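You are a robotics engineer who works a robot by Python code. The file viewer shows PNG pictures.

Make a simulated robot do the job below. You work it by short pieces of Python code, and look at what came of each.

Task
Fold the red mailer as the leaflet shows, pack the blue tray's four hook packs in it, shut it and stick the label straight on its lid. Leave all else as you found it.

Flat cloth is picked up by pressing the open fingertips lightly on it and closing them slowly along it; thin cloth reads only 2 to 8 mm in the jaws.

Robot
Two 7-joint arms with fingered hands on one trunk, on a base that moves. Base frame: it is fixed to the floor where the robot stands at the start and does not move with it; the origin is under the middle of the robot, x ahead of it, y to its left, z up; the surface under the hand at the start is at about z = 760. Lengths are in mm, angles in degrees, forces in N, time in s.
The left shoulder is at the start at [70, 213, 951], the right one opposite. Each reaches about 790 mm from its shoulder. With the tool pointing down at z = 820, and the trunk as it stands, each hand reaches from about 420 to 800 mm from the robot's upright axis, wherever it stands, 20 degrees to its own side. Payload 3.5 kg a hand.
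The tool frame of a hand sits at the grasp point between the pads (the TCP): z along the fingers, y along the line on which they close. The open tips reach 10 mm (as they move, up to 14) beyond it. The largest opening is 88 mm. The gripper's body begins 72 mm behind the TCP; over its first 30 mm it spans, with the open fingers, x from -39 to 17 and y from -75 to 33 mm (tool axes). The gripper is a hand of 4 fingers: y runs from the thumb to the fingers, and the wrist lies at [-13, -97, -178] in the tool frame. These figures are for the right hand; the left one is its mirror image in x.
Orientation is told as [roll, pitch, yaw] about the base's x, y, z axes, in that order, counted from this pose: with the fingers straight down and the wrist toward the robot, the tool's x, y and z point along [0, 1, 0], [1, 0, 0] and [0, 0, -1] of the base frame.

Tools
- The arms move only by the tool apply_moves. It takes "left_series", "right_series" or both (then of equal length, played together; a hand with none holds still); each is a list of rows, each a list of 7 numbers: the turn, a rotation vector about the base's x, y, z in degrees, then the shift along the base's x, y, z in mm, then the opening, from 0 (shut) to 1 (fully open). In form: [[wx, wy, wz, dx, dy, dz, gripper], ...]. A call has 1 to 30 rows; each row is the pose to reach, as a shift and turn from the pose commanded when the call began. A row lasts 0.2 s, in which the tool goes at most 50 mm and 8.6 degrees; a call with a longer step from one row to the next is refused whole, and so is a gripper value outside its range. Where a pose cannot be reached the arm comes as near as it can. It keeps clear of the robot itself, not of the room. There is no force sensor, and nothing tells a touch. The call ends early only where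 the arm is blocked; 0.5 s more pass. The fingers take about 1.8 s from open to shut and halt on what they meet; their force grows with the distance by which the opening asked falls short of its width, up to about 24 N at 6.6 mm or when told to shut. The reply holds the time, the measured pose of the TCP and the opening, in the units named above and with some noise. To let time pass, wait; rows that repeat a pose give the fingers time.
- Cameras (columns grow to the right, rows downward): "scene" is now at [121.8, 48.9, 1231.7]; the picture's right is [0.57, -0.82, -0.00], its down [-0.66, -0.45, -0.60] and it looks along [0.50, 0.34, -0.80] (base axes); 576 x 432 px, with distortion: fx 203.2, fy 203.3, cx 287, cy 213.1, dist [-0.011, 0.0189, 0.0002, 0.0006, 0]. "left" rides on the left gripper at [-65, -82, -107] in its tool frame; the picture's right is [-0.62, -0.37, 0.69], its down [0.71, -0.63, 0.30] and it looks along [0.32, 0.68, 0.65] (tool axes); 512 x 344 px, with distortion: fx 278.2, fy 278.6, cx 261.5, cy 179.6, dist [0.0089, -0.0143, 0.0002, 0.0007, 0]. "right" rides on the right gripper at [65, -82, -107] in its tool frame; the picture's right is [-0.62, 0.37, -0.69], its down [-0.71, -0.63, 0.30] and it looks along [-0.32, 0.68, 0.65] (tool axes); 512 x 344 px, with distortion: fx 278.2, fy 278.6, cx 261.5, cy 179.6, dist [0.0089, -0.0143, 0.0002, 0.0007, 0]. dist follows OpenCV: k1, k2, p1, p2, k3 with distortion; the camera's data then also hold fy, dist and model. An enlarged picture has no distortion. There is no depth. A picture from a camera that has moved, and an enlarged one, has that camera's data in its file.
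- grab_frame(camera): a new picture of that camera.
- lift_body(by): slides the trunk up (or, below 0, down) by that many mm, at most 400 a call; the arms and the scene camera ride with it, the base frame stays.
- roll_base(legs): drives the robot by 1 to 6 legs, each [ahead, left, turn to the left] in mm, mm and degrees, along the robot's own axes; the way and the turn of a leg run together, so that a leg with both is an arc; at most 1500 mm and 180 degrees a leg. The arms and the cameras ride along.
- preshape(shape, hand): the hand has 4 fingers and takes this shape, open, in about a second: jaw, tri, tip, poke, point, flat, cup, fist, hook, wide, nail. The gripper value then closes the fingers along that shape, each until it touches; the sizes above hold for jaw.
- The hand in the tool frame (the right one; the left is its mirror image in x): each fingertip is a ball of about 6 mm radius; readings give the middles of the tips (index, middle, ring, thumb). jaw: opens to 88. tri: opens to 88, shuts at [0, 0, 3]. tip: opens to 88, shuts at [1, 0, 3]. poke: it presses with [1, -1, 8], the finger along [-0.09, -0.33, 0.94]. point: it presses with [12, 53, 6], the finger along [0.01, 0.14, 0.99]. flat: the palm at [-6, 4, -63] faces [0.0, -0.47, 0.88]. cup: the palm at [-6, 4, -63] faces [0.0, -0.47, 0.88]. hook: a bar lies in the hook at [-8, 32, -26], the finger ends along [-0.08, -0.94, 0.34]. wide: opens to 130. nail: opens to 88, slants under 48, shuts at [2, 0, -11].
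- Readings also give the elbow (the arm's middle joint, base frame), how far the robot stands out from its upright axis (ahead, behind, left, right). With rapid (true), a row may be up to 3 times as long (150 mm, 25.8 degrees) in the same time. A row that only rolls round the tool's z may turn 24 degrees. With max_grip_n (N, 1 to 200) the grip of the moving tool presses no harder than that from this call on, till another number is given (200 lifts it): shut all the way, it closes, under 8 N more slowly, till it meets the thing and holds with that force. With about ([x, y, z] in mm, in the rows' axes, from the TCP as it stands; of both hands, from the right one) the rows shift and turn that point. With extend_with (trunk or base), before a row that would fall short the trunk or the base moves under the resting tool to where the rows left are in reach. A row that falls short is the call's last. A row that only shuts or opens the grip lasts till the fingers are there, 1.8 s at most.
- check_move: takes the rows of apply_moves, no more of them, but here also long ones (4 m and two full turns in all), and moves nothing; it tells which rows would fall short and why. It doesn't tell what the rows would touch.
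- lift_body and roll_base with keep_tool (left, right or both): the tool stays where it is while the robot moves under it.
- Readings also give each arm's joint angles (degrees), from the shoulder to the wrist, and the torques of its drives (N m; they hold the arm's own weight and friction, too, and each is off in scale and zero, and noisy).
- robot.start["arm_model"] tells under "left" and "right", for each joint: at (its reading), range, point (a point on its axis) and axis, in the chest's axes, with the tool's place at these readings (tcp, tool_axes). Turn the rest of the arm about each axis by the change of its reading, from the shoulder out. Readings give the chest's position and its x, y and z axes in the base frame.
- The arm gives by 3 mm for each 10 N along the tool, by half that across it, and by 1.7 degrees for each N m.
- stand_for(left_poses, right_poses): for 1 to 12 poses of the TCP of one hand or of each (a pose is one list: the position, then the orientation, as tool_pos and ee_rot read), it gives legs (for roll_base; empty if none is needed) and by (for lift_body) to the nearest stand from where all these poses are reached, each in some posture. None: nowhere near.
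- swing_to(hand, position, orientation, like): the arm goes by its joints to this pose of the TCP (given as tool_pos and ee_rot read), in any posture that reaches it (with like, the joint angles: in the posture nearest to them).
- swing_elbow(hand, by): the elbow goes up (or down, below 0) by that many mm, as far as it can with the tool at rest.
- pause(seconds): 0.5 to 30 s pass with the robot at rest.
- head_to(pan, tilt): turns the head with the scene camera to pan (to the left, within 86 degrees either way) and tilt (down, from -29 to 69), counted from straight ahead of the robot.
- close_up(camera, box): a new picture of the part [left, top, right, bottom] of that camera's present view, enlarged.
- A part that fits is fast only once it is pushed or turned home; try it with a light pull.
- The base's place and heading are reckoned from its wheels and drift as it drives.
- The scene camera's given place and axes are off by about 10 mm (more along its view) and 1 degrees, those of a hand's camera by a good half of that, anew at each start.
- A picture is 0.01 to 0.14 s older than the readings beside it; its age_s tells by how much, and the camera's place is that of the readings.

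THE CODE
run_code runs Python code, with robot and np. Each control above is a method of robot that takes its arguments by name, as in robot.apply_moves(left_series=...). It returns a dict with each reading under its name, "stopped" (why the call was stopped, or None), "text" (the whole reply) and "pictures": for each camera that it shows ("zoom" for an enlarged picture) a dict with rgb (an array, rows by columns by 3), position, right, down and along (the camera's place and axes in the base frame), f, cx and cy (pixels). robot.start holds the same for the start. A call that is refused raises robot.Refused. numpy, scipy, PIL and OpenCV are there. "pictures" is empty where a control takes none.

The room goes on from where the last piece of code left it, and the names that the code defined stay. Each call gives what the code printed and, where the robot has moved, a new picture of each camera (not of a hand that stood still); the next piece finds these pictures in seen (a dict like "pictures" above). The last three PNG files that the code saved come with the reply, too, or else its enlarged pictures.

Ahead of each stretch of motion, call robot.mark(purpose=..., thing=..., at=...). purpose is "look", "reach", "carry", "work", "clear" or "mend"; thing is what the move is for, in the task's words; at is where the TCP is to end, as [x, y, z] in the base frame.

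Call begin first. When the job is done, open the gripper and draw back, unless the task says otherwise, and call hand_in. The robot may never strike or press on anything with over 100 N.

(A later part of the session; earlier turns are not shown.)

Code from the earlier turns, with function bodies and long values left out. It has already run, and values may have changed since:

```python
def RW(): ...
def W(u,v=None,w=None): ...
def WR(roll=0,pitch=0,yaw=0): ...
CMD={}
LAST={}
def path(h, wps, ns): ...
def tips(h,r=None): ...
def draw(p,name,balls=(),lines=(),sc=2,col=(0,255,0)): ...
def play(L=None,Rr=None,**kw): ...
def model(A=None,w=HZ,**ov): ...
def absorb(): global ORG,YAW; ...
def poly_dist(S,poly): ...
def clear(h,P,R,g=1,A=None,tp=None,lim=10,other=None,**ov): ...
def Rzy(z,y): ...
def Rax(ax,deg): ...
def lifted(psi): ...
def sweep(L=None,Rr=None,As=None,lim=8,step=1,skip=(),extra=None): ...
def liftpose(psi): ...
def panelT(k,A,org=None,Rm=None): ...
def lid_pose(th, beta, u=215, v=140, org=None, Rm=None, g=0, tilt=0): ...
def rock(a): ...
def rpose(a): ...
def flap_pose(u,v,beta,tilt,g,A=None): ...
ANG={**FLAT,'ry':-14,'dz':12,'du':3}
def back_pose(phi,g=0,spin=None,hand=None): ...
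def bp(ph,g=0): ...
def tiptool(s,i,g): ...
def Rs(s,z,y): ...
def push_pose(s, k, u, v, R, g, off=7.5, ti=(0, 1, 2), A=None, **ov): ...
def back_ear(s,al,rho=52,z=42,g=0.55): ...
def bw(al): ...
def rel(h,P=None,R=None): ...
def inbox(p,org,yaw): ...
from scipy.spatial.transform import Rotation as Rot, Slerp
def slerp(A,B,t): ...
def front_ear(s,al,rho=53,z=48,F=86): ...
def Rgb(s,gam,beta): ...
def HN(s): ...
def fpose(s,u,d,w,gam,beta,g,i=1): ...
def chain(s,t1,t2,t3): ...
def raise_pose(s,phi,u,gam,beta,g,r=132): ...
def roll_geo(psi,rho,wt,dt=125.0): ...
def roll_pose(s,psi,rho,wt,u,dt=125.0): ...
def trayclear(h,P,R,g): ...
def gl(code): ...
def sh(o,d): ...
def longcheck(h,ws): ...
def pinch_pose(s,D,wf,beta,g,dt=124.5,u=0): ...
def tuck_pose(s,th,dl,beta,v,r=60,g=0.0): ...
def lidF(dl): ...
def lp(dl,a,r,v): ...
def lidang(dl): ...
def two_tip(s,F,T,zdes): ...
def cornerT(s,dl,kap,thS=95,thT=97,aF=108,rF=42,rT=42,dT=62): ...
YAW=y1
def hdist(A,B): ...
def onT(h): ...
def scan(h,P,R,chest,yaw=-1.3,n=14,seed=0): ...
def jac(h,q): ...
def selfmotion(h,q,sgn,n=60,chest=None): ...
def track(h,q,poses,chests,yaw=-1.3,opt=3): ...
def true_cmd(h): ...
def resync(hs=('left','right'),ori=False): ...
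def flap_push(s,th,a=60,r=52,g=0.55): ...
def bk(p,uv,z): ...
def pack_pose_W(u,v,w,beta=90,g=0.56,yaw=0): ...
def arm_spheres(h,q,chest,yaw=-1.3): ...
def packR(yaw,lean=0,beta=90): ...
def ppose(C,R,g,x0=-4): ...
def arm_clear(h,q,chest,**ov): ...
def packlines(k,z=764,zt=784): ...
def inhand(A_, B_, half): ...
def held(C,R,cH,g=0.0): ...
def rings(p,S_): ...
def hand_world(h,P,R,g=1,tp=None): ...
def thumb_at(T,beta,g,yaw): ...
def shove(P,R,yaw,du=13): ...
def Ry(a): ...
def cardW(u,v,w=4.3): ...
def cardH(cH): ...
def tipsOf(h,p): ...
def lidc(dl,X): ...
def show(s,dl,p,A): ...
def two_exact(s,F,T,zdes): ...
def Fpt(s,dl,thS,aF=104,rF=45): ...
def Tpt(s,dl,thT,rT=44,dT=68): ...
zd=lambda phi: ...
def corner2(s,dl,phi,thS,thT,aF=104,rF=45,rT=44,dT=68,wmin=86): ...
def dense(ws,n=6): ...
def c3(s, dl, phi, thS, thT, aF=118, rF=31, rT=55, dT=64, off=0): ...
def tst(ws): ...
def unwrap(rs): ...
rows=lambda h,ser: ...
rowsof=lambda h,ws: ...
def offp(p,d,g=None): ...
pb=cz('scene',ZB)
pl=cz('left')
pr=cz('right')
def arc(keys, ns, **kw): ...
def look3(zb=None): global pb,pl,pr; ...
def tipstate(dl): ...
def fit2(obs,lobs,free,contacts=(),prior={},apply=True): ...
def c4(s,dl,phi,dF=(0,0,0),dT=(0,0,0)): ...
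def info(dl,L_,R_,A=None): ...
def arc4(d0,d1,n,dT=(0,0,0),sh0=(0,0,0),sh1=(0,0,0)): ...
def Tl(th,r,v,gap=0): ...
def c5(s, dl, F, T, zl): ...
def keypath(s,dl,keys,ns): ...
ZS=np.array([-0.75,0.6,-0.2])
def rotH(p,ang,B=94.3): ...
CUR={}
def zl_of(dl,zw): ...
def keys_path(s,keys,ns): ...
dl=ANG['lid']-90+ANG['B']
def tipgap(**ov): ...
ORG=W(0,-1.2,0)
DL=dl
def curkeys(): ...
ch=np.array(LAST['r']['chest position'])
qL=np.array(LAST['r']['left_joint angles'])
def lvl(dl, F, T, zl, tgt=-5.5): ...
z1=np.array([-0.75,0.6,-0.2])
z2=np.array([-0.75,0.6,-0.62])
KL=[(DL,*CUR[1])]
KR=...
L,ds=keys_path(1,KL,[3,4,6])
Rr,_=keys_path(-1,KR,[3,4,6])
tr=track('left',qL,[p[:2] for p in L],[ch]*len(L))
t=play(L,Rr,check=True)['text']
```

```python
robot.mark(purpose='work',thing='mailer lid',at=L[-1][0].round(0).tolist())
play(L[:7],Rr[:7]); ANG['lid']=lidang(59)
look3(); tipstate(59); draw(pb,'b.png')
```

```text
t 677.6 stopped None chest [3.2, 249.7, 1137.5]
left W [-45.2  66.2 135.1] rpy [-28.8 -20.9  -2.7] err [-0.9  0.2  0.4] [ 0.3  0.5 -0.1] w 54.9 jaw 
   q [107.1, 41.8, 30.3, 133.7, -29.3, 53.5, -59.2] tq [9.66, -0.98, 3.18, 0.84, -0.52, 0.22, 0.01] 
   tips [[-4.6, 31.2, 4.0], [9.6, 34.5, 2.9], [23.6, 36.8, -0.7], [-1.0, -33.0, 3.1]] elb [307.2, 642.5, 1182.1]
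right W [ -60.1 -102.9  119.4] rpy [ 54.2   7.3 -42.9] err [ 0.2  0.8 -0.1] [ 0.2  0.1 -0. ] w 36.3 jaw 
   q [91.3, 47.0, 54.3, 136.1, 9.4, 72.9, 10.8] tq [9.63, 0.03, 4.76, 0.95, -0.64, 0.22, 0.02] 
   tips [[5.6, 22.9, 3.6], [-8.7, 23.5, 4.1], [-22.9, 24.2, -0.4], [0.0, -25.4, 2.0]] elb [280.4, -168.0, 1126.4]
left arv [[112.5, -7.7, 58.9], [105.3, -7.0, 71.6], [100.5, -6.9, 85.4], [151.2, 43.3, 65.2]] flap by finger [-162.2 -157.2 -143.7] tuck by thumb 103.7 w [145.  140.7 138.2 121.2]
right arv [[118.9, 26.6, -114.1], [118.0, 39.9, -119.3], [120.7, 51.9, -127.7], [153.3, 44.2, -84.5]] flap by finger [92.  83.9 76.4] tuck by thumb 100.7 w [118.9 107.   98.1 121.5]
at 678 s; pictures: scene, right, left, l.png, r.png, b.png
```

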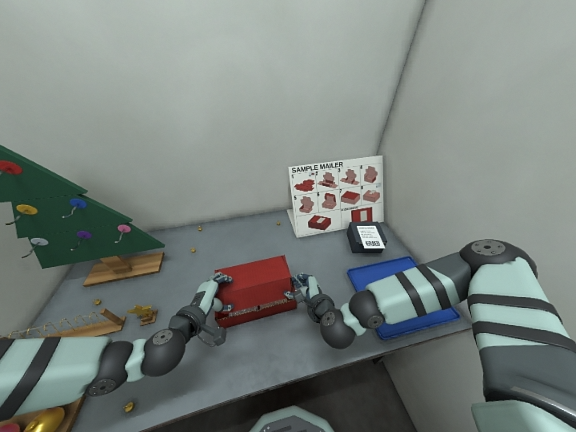

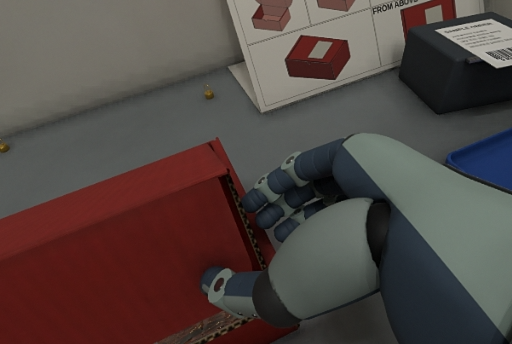

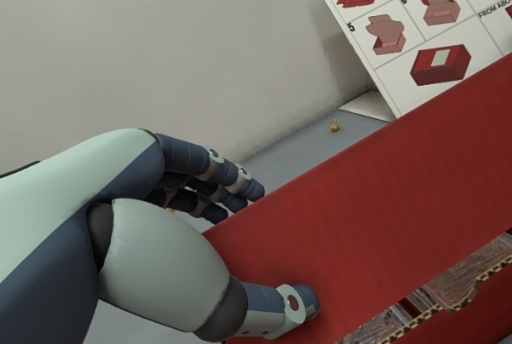

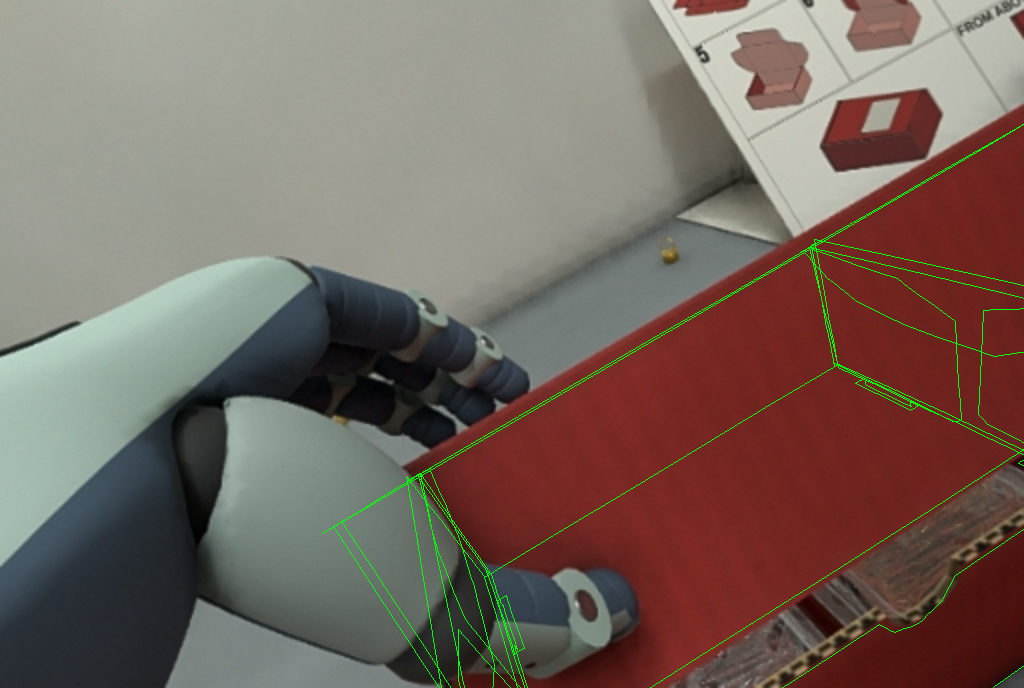

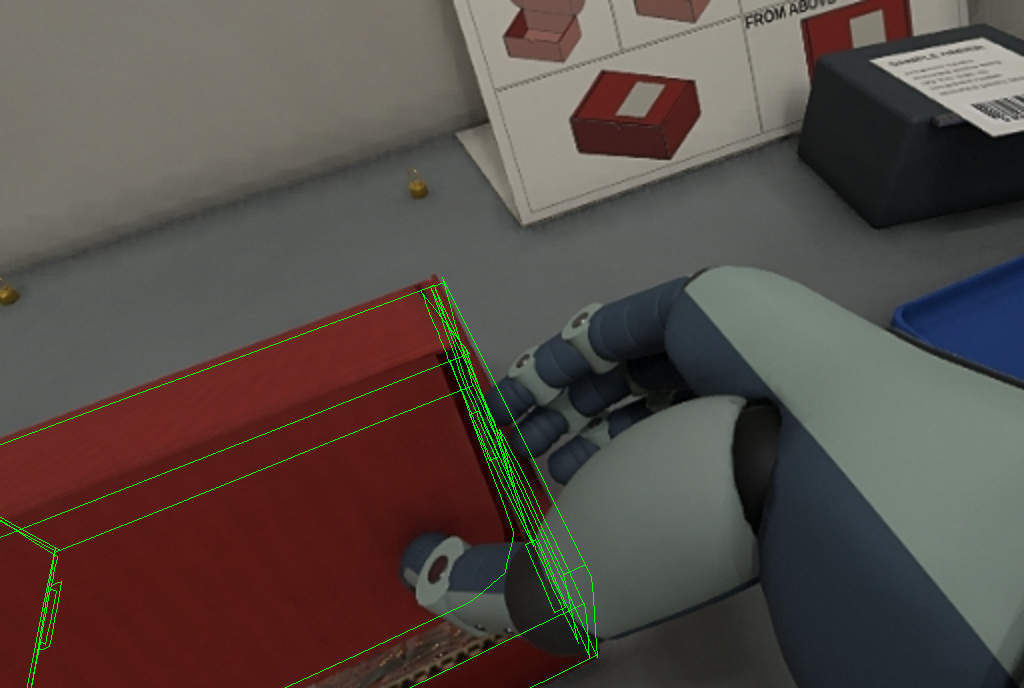

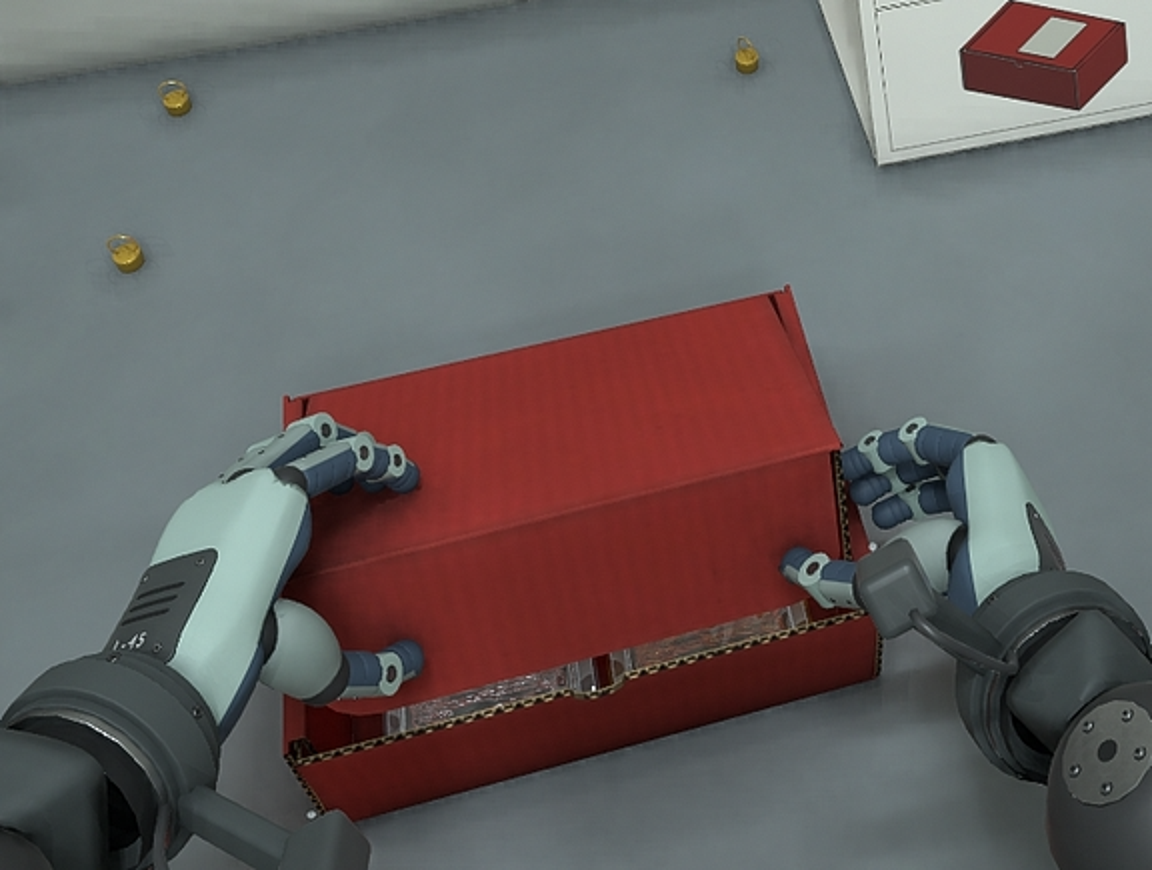

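```python
pr_lab5=pr
obs=[(pb,(295,764),'F',(-158,114.5)),(pb,(839,446),'lid',(312,-108.5)),(pr,(453,350),'lid',(312,-108.5)),(pb,(770,294),'lid',(158,-108,0)),(pb,(310,396),'lid',(158,108,0))]
lobs=[(pb,(600,752),'floor',(-80,100,0),(-80,-100,0)),(pb,(800,700),'floor',(-80,100,0),(-80,-100,0)),(pb,(400,805),'floor',(-80,100,0),(-80,-100,0)),
(pb,(800,631),'F',(-158,100),(-158,-100)),(pb,(450,725),'F',(-158,100),(-158,-100)),(pl,(800,667),'F',(-158,100),(-158,-100)),(pl,(1000,529),'F',(-158,100),(-158,-100)),(pr,(440,666),'F',(-158,100),(-158,-100)),
(pl,(900,177),'lid',(313,100,0.5),(313,-100,0.5)),(pl,(500,409),'lid',(313,100,0.5),(313,-100,0.5)),
(pb,(740,616),'T',(385,85,0),(385,-85,0)),(pb,(450,696),'T',(385,85,0),(385,-85,0)),(pl,(800,603),'T',(385,85,0),(385,-85,0)),(pl,(1000,473),'T',(385,85,0),(385,-85,0)),(pr,(400,639),'T',(385,85,0),(385,-85,0))]
fit2(obs,lobs,['du','dv','rz','F','B','lid','T'],contacts=[(tips('left')[3],'T'),(tips('left')[2],'lid')])
absorb(); print(ORG,YAW); dl=ANG['lid']-90+ANG['B']; print('dl',dl); tipstate(dl); print(tipgap())
draw(pb,'b.png',lines=model()); draw(pl,'l.png',lines=model())
```

```text
{'du': 0.8, 'dv': 1.4, 'rz': 0.1, 'F': 85.2, 'B': 92.7, 'lid': 55.4, 'T': 103.5} 
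res [-0.4 -1.   0.3 -0.6  2.7 -1.  -2.1  1.1 -0.8 -0.3  0.1 -0.5  0.4 -0.3
 -1.3  0.6  1.7  0.6  0.8  0.7  0.3 -1.6 -0.2  0.   1.1  0.3  1.3]
[511.0760935  251.94312875 759.5       ] 1.1671889683471646
dl 58.10887227558933
left arv [[112.1, -6.3, 57.5], [104.9, -5.7, 70.2], [100.1, -5.7, 84.1], [150.0, 45.2, 64.0]] flap by finger [-164.2 -159.8 -148.1] tuck by thumb 104.6 w [145.  140.7 138.2 121.2]
right arv [[118.2, 28.2, -115.4], [117.1, 41.5, -120.6], [119.6, 53.5, -129.0], [152.2, 46.4, -85.8]] flap by finger [89.2 82.4 75.6] tuck by thumb 101.5 w [118.9 107.   98.1 121.5]
{'tip': array([-79.9,  93. ]), 'wall': array([-84.1,  80.4]), 'radial_gap': np.float64(3.7)}
at 678 s; pictures: b.png, l.png
```

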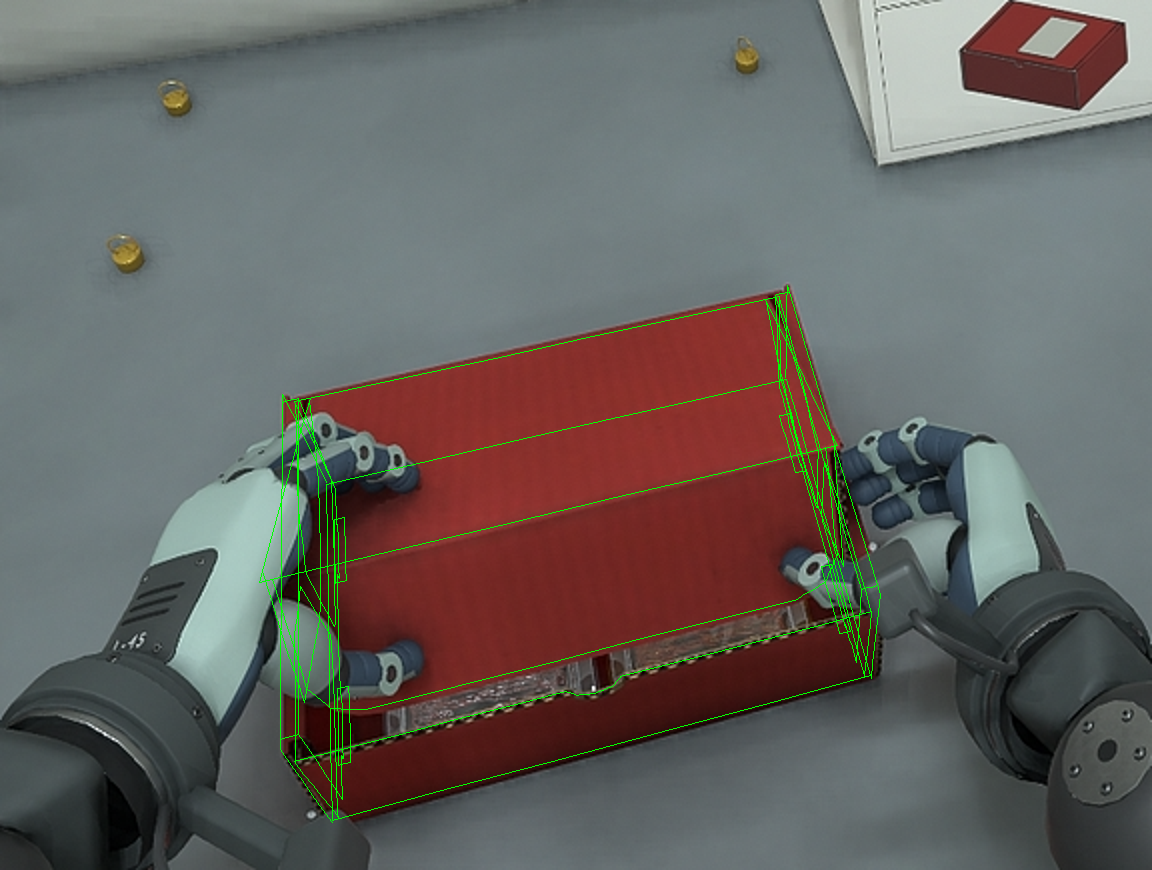

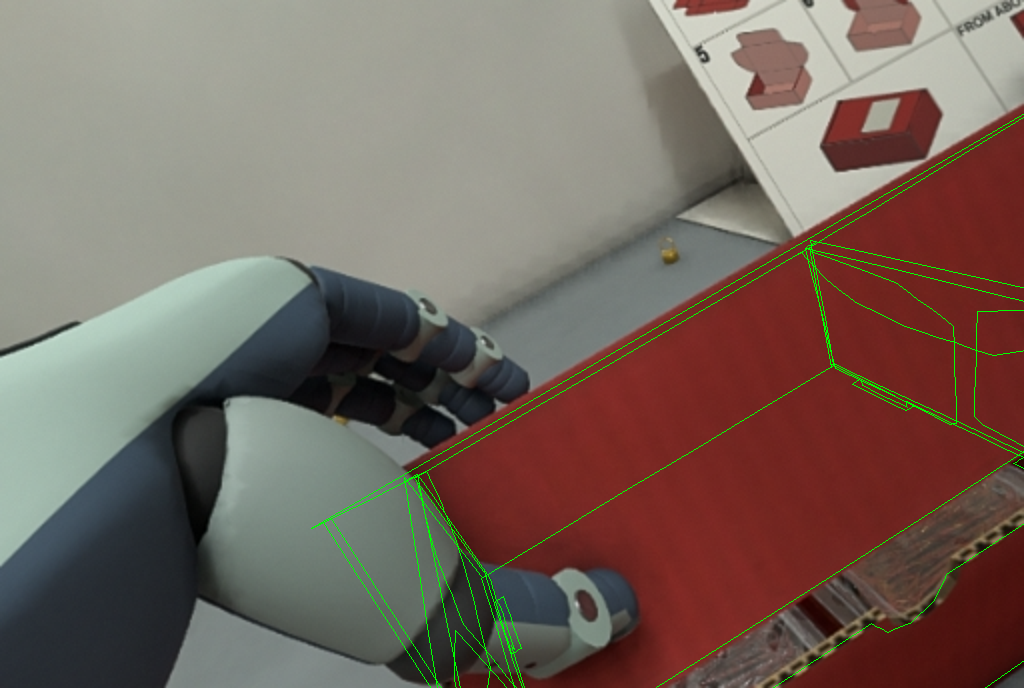

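```python
Lold,Rold=L,Rr; DL=dl; curkeys()
F0,T0,z0=CUR[1]; F1,T1,z1=CUR[-1]
KL=[(DL,F0,T0,z0),(64,F0+[1.5,0,0],T0+[0,-2,0],z0+[0,0,-0.03]),(70.5,F0+[3,-0.3,0],T0+[3.5,-7,0],z0+[0,0,-0.05])]
KR=[(DL,F1,T1,z1),(64,F1+[2,-4,-0.5],T1+[-0.3,-2,0],zl_of(64,(0.53,0.6,-0.6))),(70.5,F1+[5,-9,-1.5],T1+[3,-6,0],zl_of(70.5,(0.55,0.55,-0.62)))]
L,ds=keys_path(1,KL,[3,3]); Rr,_=keys_path(-1,KR,[3,3])
for d,a,b in list(zip(ds,L,Rr))[1::2]:
    print(round(d),'L w',tipsOf('left',a)[:,2].round(0).tolist(),clear('left',*a,lim=6,lid=lidang(d),T=103))
    print('   R w',tipsOf('right',b)[:,2].round(0),clear('right',*b,lim=6,lid=lidang(d),T=103),'apart',round(hdist(hand_world('left',*a),hand_world('right',*b))))
t=play(L,Rr,check=True)['text']; assert t.startswith('every row')
play(L,Rr); ANG['lid']=lidang(70.5); ANG['T']=101
look3(); tipstate(70.5); draw(pb,'b.png')
```

```text
left [[110.8, -8.1, 57.1], [104.1, -4.5, 68.9], [100.2, -2.3, 82.5], [148.7, 46.1, 64.4]] [-0.68  0.53 -0.5 ] [ 0.3  -0.5  -0.81]
right [[117.8, 28.7, -116.3], [116.9, 41.7, -121.4], [118.8, 54.1, -128.3], [150.4, 46.5, -86.3]] [-0.73  0.23  0.64] [ 0.5   0.64 -0.58]
62 L w [140.0, 133.0, 130.0, 111.0] {'lid:tip': -5, 'T:tip': -3}
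   R w [113. 102.  92. 111.] {'LR:tip': 2, 'T:tip': -1} apart 114
66 L w [133.0, 127.0, 123.0, 102.0] {'lid:tip': -6, 'T:tip': -2}
   R w [108.  97.  87. 102.] {'LR:tip': 2, 'T:tip': -1} apart 107
70 L w [126.0, 120.0, 116.0, 94.0] {'lid:tip': -6, 'T:tip': 0}
   R w [103.  92.  83.  93.] {'LR:tip': 3, 'T:tip': 1, 'SR:tip': 4, 'PR:tip': 4} apart 100
every row is in reach
left fingertips at the last pose, as now bent (base frame): [[482.0, 308.0, 886.0], [489.0, 320.0, 882.0], [493.0, 334.0, 879.0], [427.0, 314.0, 853.0]]
right fingertips at the last pose, as now bent (base frame): [[465.0, 134.0, 863.0], [462.0, 126.0, 851.0], [454.0, 117.0, 843.0], [429.0, 164.0, 854.0]]
t 680.0 stopped None chest [3.4, 249.5, 1136.2]
left W [-55.3  65.9 113.3] rpy [-30.3 -29.1  -3.1] err [0.1 1.1 1.1] [0.2 0.4 0.1] w 49.7 jaw 
   q [86.4, 41.6, 32.1, 130.6, -66.1, 47.5, -98.0] tq [10.0, 0.72, 3.17, 1.71, -0.67, 0.0, 0.01] 
   tips [[-4.6, 28.6, 3.8], [8.9, 33.5, 3.5], [23.2, 35.7, -0.7], [-0.5, -31.4, 2.0]] elb [307.3, 641.0, 1098.2]
right W [ -68.3 -104.5   99.9] rpy [ 52.4  -6.5 -45.5] err [-0.4  1.1  1.3] [0.4 0.  0. ] w 35.8 jaw 
   q [99.5, 24.0, 32.3, 133.8, -2.3, 92.6, 17.7] tq [10.52, -0.28, 3.44, 1.22, -0.39, 0.54, 0.04] 
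   tips [[5.9, 23.4, 3.0], [-8.7, 23.5, 4.1], [-22.9, 24.2, -0.4], [0.0, -25.4, 2.0]] elb [341.2, -77.0, 1156.7]
left arv [[114.8, -8.1, 58.7], [106.1, -7.6, 70.0], [101.2, -7.2, 84.3], [153.8, 37.1, 65.9]] flap by finger [-161.9 -157.1 -144.8] tuck by thumb 101.9 w [126.4 123.  121.   96.7]
right arv [[124.5, 17.6, -116.6], [124.9, 30.6, -123.3], [129.2, 41.0, -133.1], [156.0, 38.9, -85.5]] flap by finger [84.8 75.2 67. ] tuck by thumb 98.1 w [105.4  93.2  84.9  95.8]
at 680 s; pictures: scene, right, left, l.png, r.png, b.png
```

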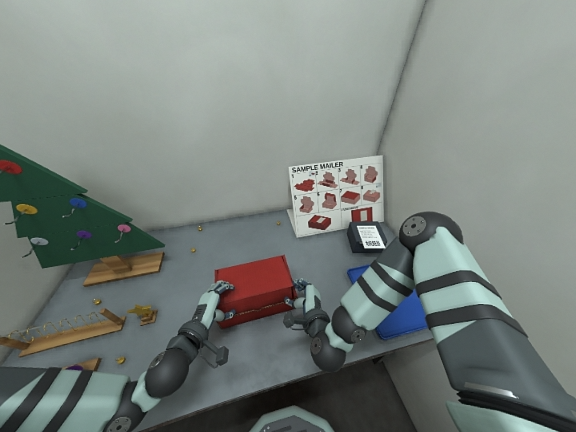

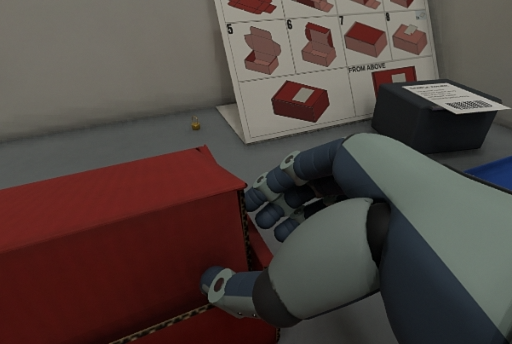

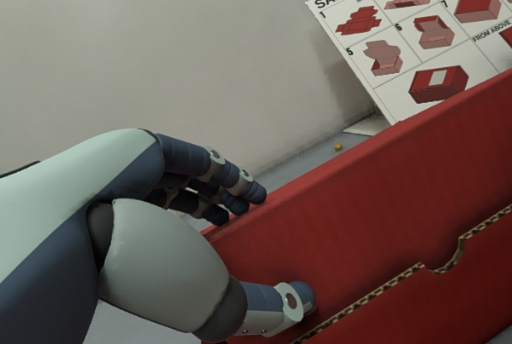

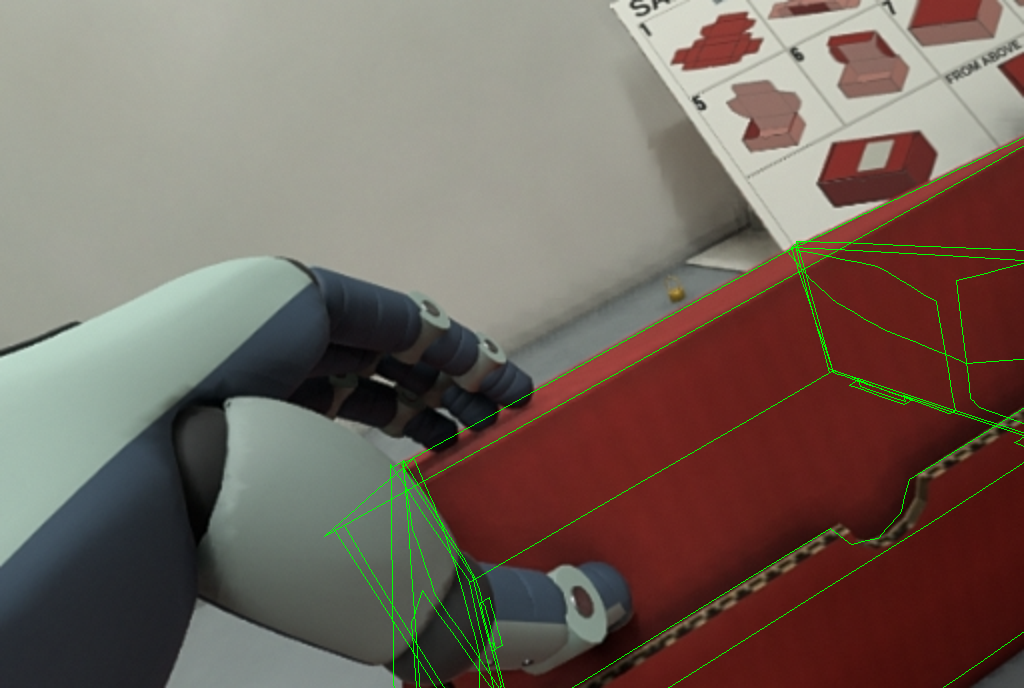

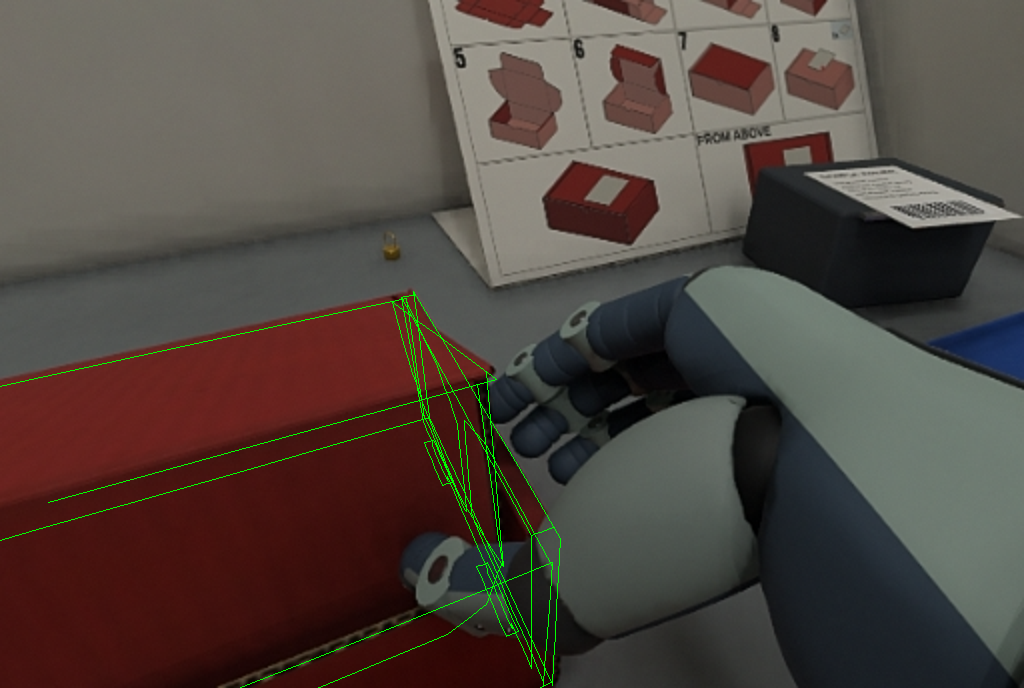

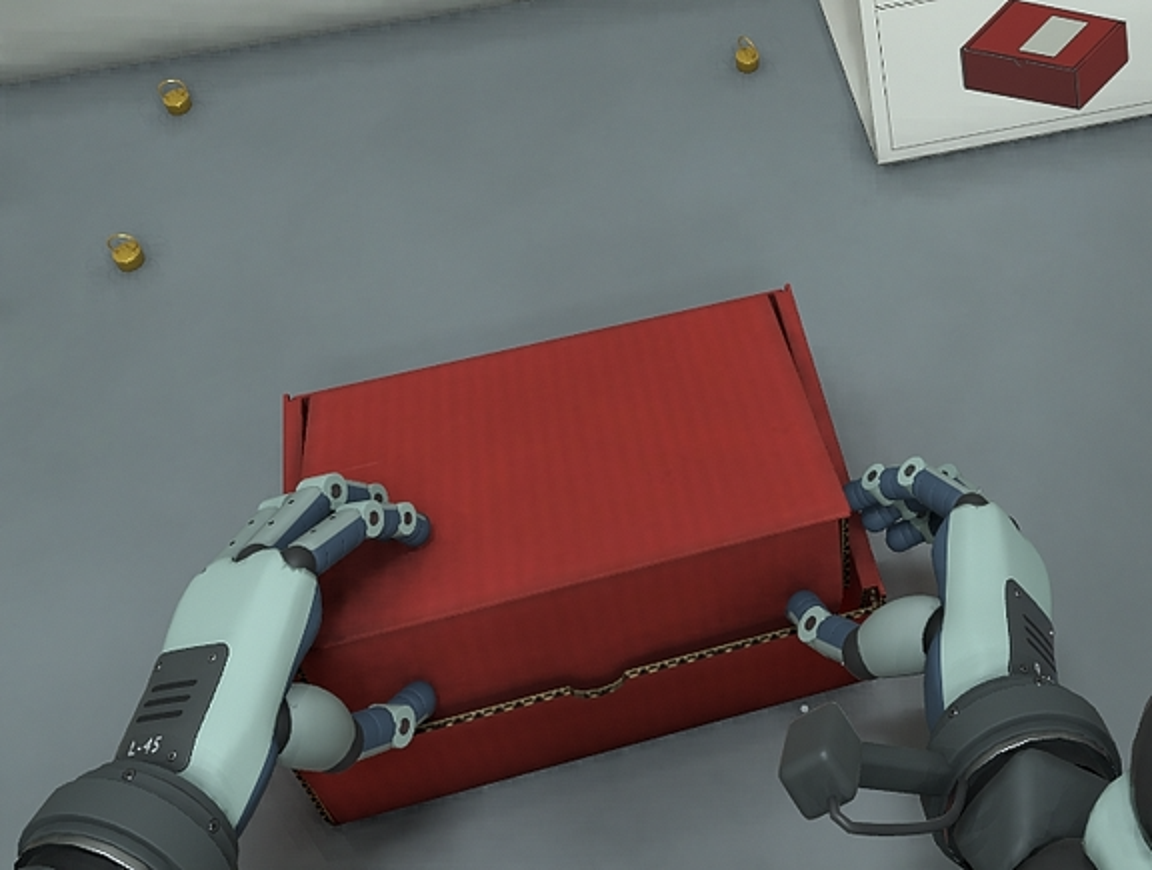

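```python
DL=70.0; X=tipsOf('left',CMD['left']); zc=RW().T@CMD['left'][1][:,2]; print(X.round(1),zc.round(2))
def pressL(dl,aF,vF,Tw,zw,tgt):
    F=np.array([aF,-7,vF],float)
    for i in range(4):
        p=two_exact(1,lp(dl,*F),np.array(Tw,float),np.array(zw,float)); F[1]-=lidc(dl,tipsOf('left',p))[:3,1].max()-tgt
    return p
Lc=lidc(DL,X); print(Lc.round(1))
k0=np.r_[DL,Lc[0,0],Lc[0,2],X[3],zc,Lc[:3,1].max()]
ks=[k0,np.r_[73,114.5,58,-90,66,97,0.35,-0.42,-0.83,-2.5],np.r_[82,116,58,-92,65,98,0.15,-0.28,-0.95,-3.5],np.r_[90.5,118,58,-92,64,98,0,-0.15,-0.98,-4]]
L=[];ds=[]
for a,b,n in zip(ks[:-1],ks[1:],[2,4,5]):
    for t_ in np.linspace(0,1,n+1)[1:]:
        q=a*(1-t_)+b*t_; L.append(pressL(q[0],q[1],q[2],q[3:6],q[6:9],q[9])); ds.append(q[0])
r0=tuple(CMD['right']); R1=slerp(r0[1],WR(45,15,-35),0.6)
Rr=path('right',[offp(r0,(-8,-6,3)),(W(-92,-160,135),R1,0.5)],[2,9])
prev=CMD['left']
for d,a,b in zip(ds,L,Rr):
    print(round(d),'turn %.1f'%np.degrees(Rot.from_matrix(a[1]@prev[1].T).magnitude()),'g %.2f'%a[2],lidc(d,tipsOf('left',a))[:3,1].round(1),clear('left',*a,lim=6,lid=lidang(d),T=96),clear('right',*b,lim=6,lid=lidang(d),T=96)); prev=a
t=play(L,Rr,check=True)['text']; assert t.startswith('every row')
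```

```text
[[-29.2  57.1 126.3]
 [-24.4  68.6 120. ]
 [-21.4  82.1 116. ]
 [-81.2  64.4  94.3]] [ 0.4  -0.53 -0.75]
[[113.9  -7.4  57.1]
 [107.2  -3.1  68.6]
 [103.1  -0.4  82.1]
 [151.8  40.4  64.4]]
72 turn 5.1 g 0.58 [-8.2 -3.9 -1.4] {'lid:tip': -6, 'T:tip': 0} {'LR:tip': 6, 'T:tip': 1}
73 turn 5.2 g 0.59 [-8.7 -4.5 -2.5] {'lid:tip': -5, 'T:tip': 5} {'T:tip': 5}
75 turn 3.6 g 0.56 [-8.9 -4.6 -2.8] {'lid:tip': -5, 'T:tip': 6} {}
78 turn 4.2 g 0.53 [-8.8 -4.6 -3. ] {'lid:tip': -4} {}
80 turn 4.8 g 0.50 [-8.6 -4.5 -3.3] {'lid:tip': -4} {}
82 turn 5.4 g 0.48 [-8.2 -4.3 -3.5] {'lid:tip': -4} {}
84 turn 4.1 g 0.46 [-7.7 -4.  -3.6] {'lid:tip': -4} {}
85 turn 4.5 g 0.45 [-7.2 -3.8 -3.7] {'lid:tip': -4} {}
87 turn 4.4 g 0.44 [-6.9 -3.8 -4.1] {'lid:tip': -4} {}
89 turn 4.4 g 0.44 [-6.6 -3.9 -4.6] {'lid:tip': -4} {}
90 turn 4.5 g 0.44 [-6.3 -4.  -5.1] {'lid:tip': -3} {}
every row is in reach
left fingertips at the last pose, as now bent (base frame): [[471.0, 309.0, 844.0], [475.0, 323.0, 842.0], [478.0, 337.0, 842.0], [414.0, 314.0, 860.0]]
right fingertips at the last pose, as now bent (base frame): [[445.0, 81.0, 894.0], [439.0, 74.0, 883.0], [430.0, 65.0, 875.0], [404.0, 107.0, 896.0]]
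at 680 s; pictures: scene
```

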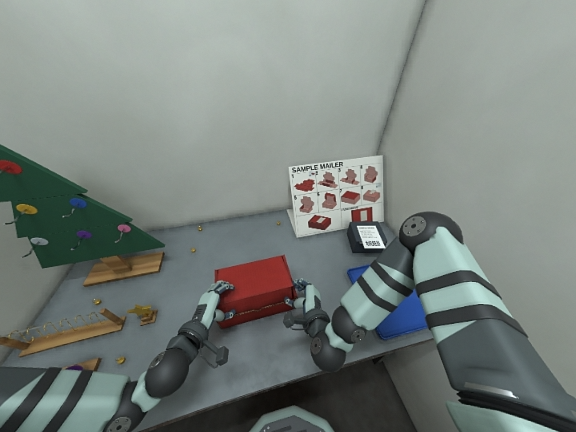

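```python
robot.mark(purpose='work',thing='mailer lid',at=L[-1][0].round(0).tolist())
play(L,Rr); ANG['lid']=lidang(90); ANG['T']=92
look3(); tipstate(90); draw(pb,'b.png')
```

```text
t 683.8 stopped None chest [4.4, 249.3, 1137.3]
left W [-65.  65.  96.] rpy [-7.1 14.5 -0.9] err [1.  1.  0.9] [0.4 0.2 0.2] w 39.2 jaw 
   q [117.3, 19.4, 49.6, 117.8, 47.6, 13.4, 6.9] tq [11.03, -0.25, 3.58, -0.63, -0.09, -0.08, -0.02] 
   tips [[-4.8, 25.3, 3.9], [9.5, 25.4, 3.3], [23.4, 26.0, -0.3], [0.2, -25.5, 2.0]] elb [338.7, 532.9, 1252.1]
right W [ -89.8 -159.1  134.7] rpy [ 47.2   6.1 -39. ] err [ 2.2  0.9 -0.3] [-0.2  0.1 -0. ] w 43.1 jaw 
   q [120.5, -8.3, -23.2, 144.3, -70.9, 61.8, 8.8] tq [9.62, 0.8, -1.32, 0.06, -0.66, 0.37, -0.03] 
   tips [[5.6, 27.1, 2.9], [-9.9, 27.9, 3.0], [-22.6, 28.1, 0.4], [-0.1, -28.4, 1.2]] elb [330.8, 58.5, 1263.5]
left arv [[116.7, -6.1, 59.4], [116.6, -4.9, 73.7], [115.4, -6.6, 87.9], [165.4, -20.0, 65.3]] flap by finger [-163.9 -159.1 -140.2] tuck by thumb -41.3 w [ 86.5  85.3  87.  100.4]
right arv [[140.3, -53.5, -171.6], [147.2, -42.1, -179.5], [154.3, -34.5, -187.3], [186.6, -56.4, -140.7]] flap by finger [-34.7 -25.1 -18.5] tuck by thumb -53.3 w [133.9 122.5 115.  136.8]
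at 684 s; pictures: scene, right, left, l.png, r.png, b.png
```

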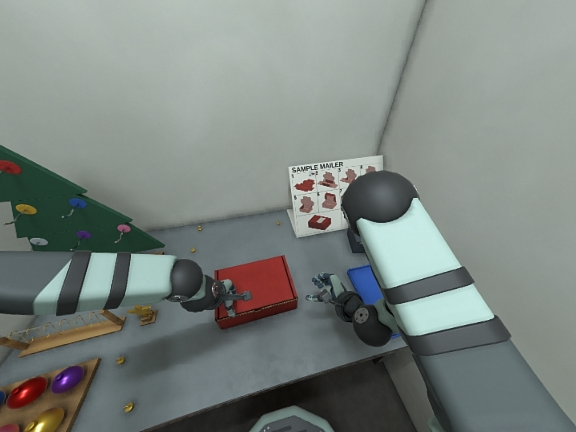

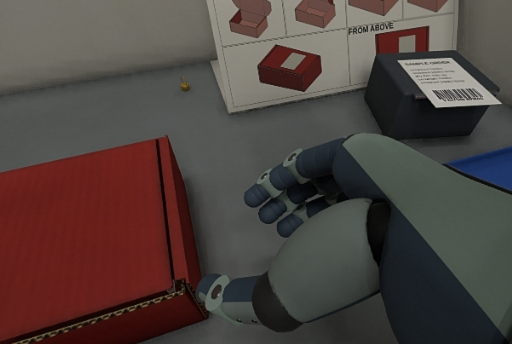

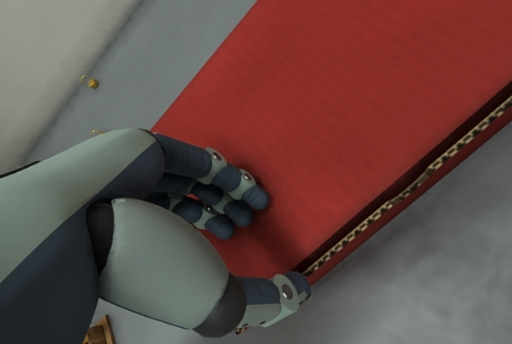

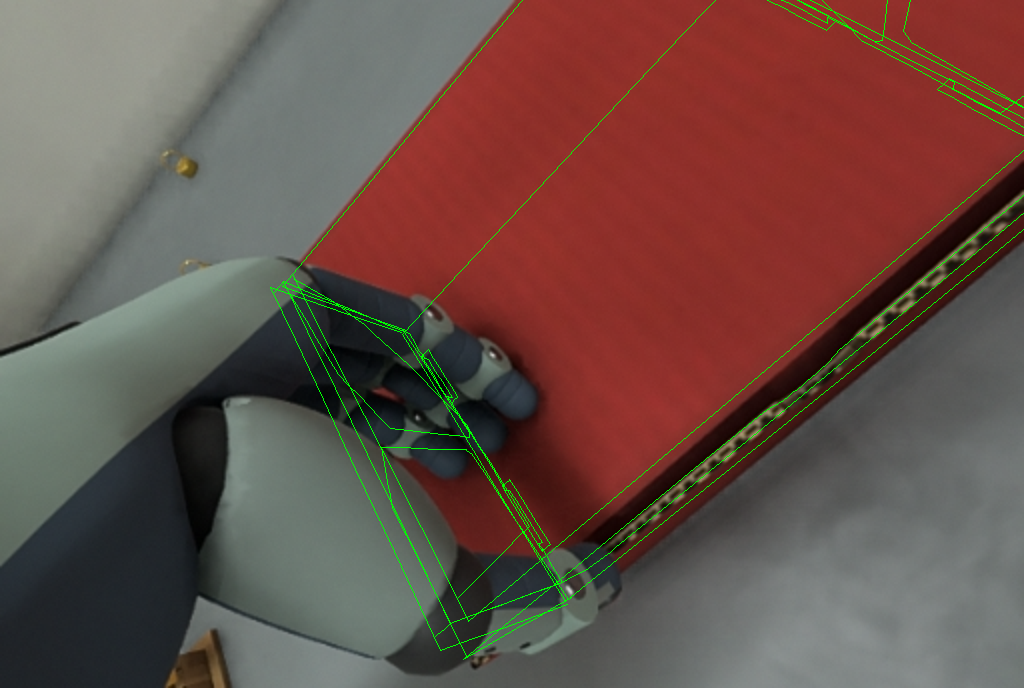

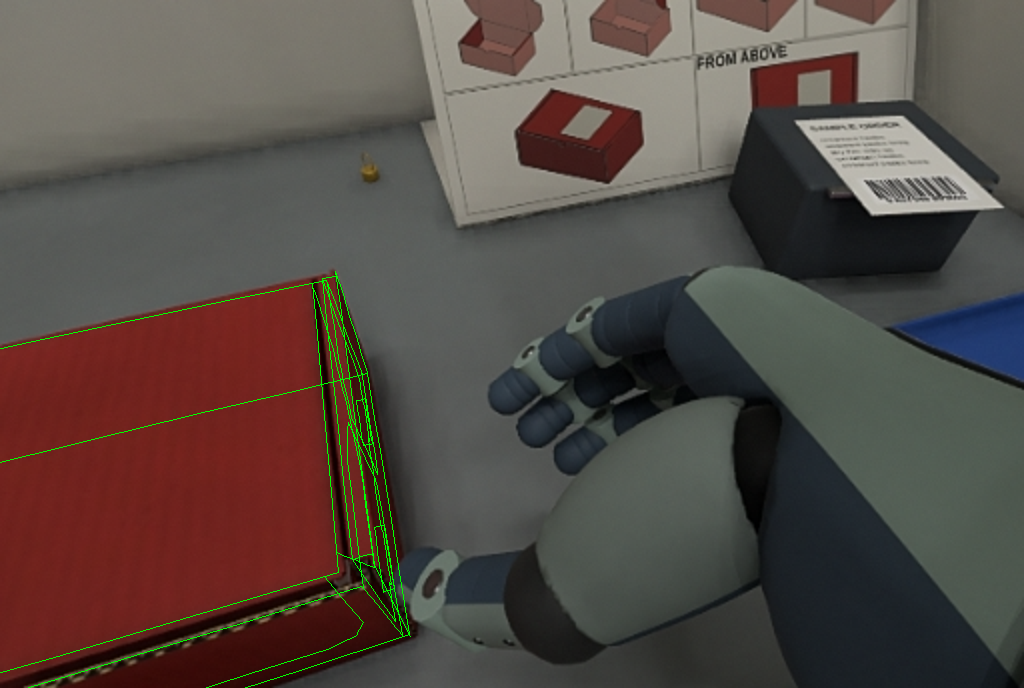

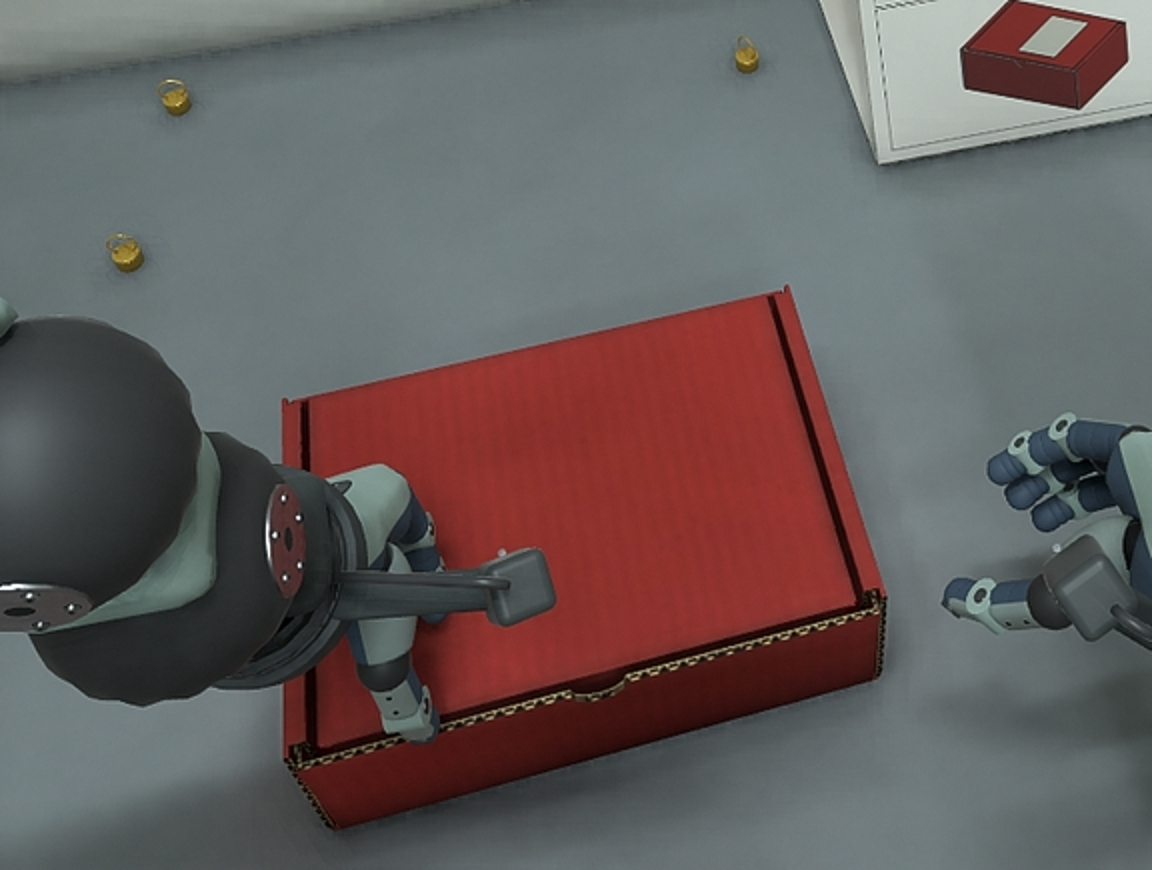

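```python
l0=tuple(CMD['left']); pr_lab6=pr
robot.mark(purpose='clear',thing='mailer lid',at=offp(l0,(0,25,40))[0].round(0).tolist())
L=path('left',[offp(l0,(0,0,8)),offp(l0,(0,25,40))],[2,3])
play(L,None)
look3(); draw(pb,'b.png')
```

```text
t 685.7 stopped None chest [4.5, 249.8, 1137.3]
left W [-65.2  88.5 134.5] rpy [-7.3 14.7 -0.9] err [ 0.8 -0.4 -0.6] [0.2 0.4 0.2] w 38.7 jaw 
   q [124.4, 25.2, 49.8, 121.6, 49.0, 8.3, 5.0] tq [12.61, -0.66, 4.44, -2.14, -0.04, 0.23, 0.01] 
   tips [[-4.8, 25.3, 3.9], [9.2, 26.2, 2.7], [23.4, 26.0, -0.3], [0.2, -25.5, 2.0]] elb [316.0, 561.9, 1277.3]
right W [ -89.8 -158.6  134.6] rpy [ 47.2   6.1 -39. ] err [ 2.2  1.4 -0.4] [-0.2  0.1 -0. ] w 43.1 jaw 
   q [120.5, -8.2, -23.1, 144.3, -70.9, 61.8, 8.8] tq [9.99, 0.39, -1.52, 0.22, -0.7, 0.29, 0.01] 
   tips [[5.6, 27.1, 2.9], [-9.9, 27.9, 3.0], [-22.6, 28.1, 0.4], [-0.1, -28.4, 1.2]] elb [334.9, 63.4, 1260.7]
at 686 s; pictures: scene, left, l.png, r.png, b.png
```

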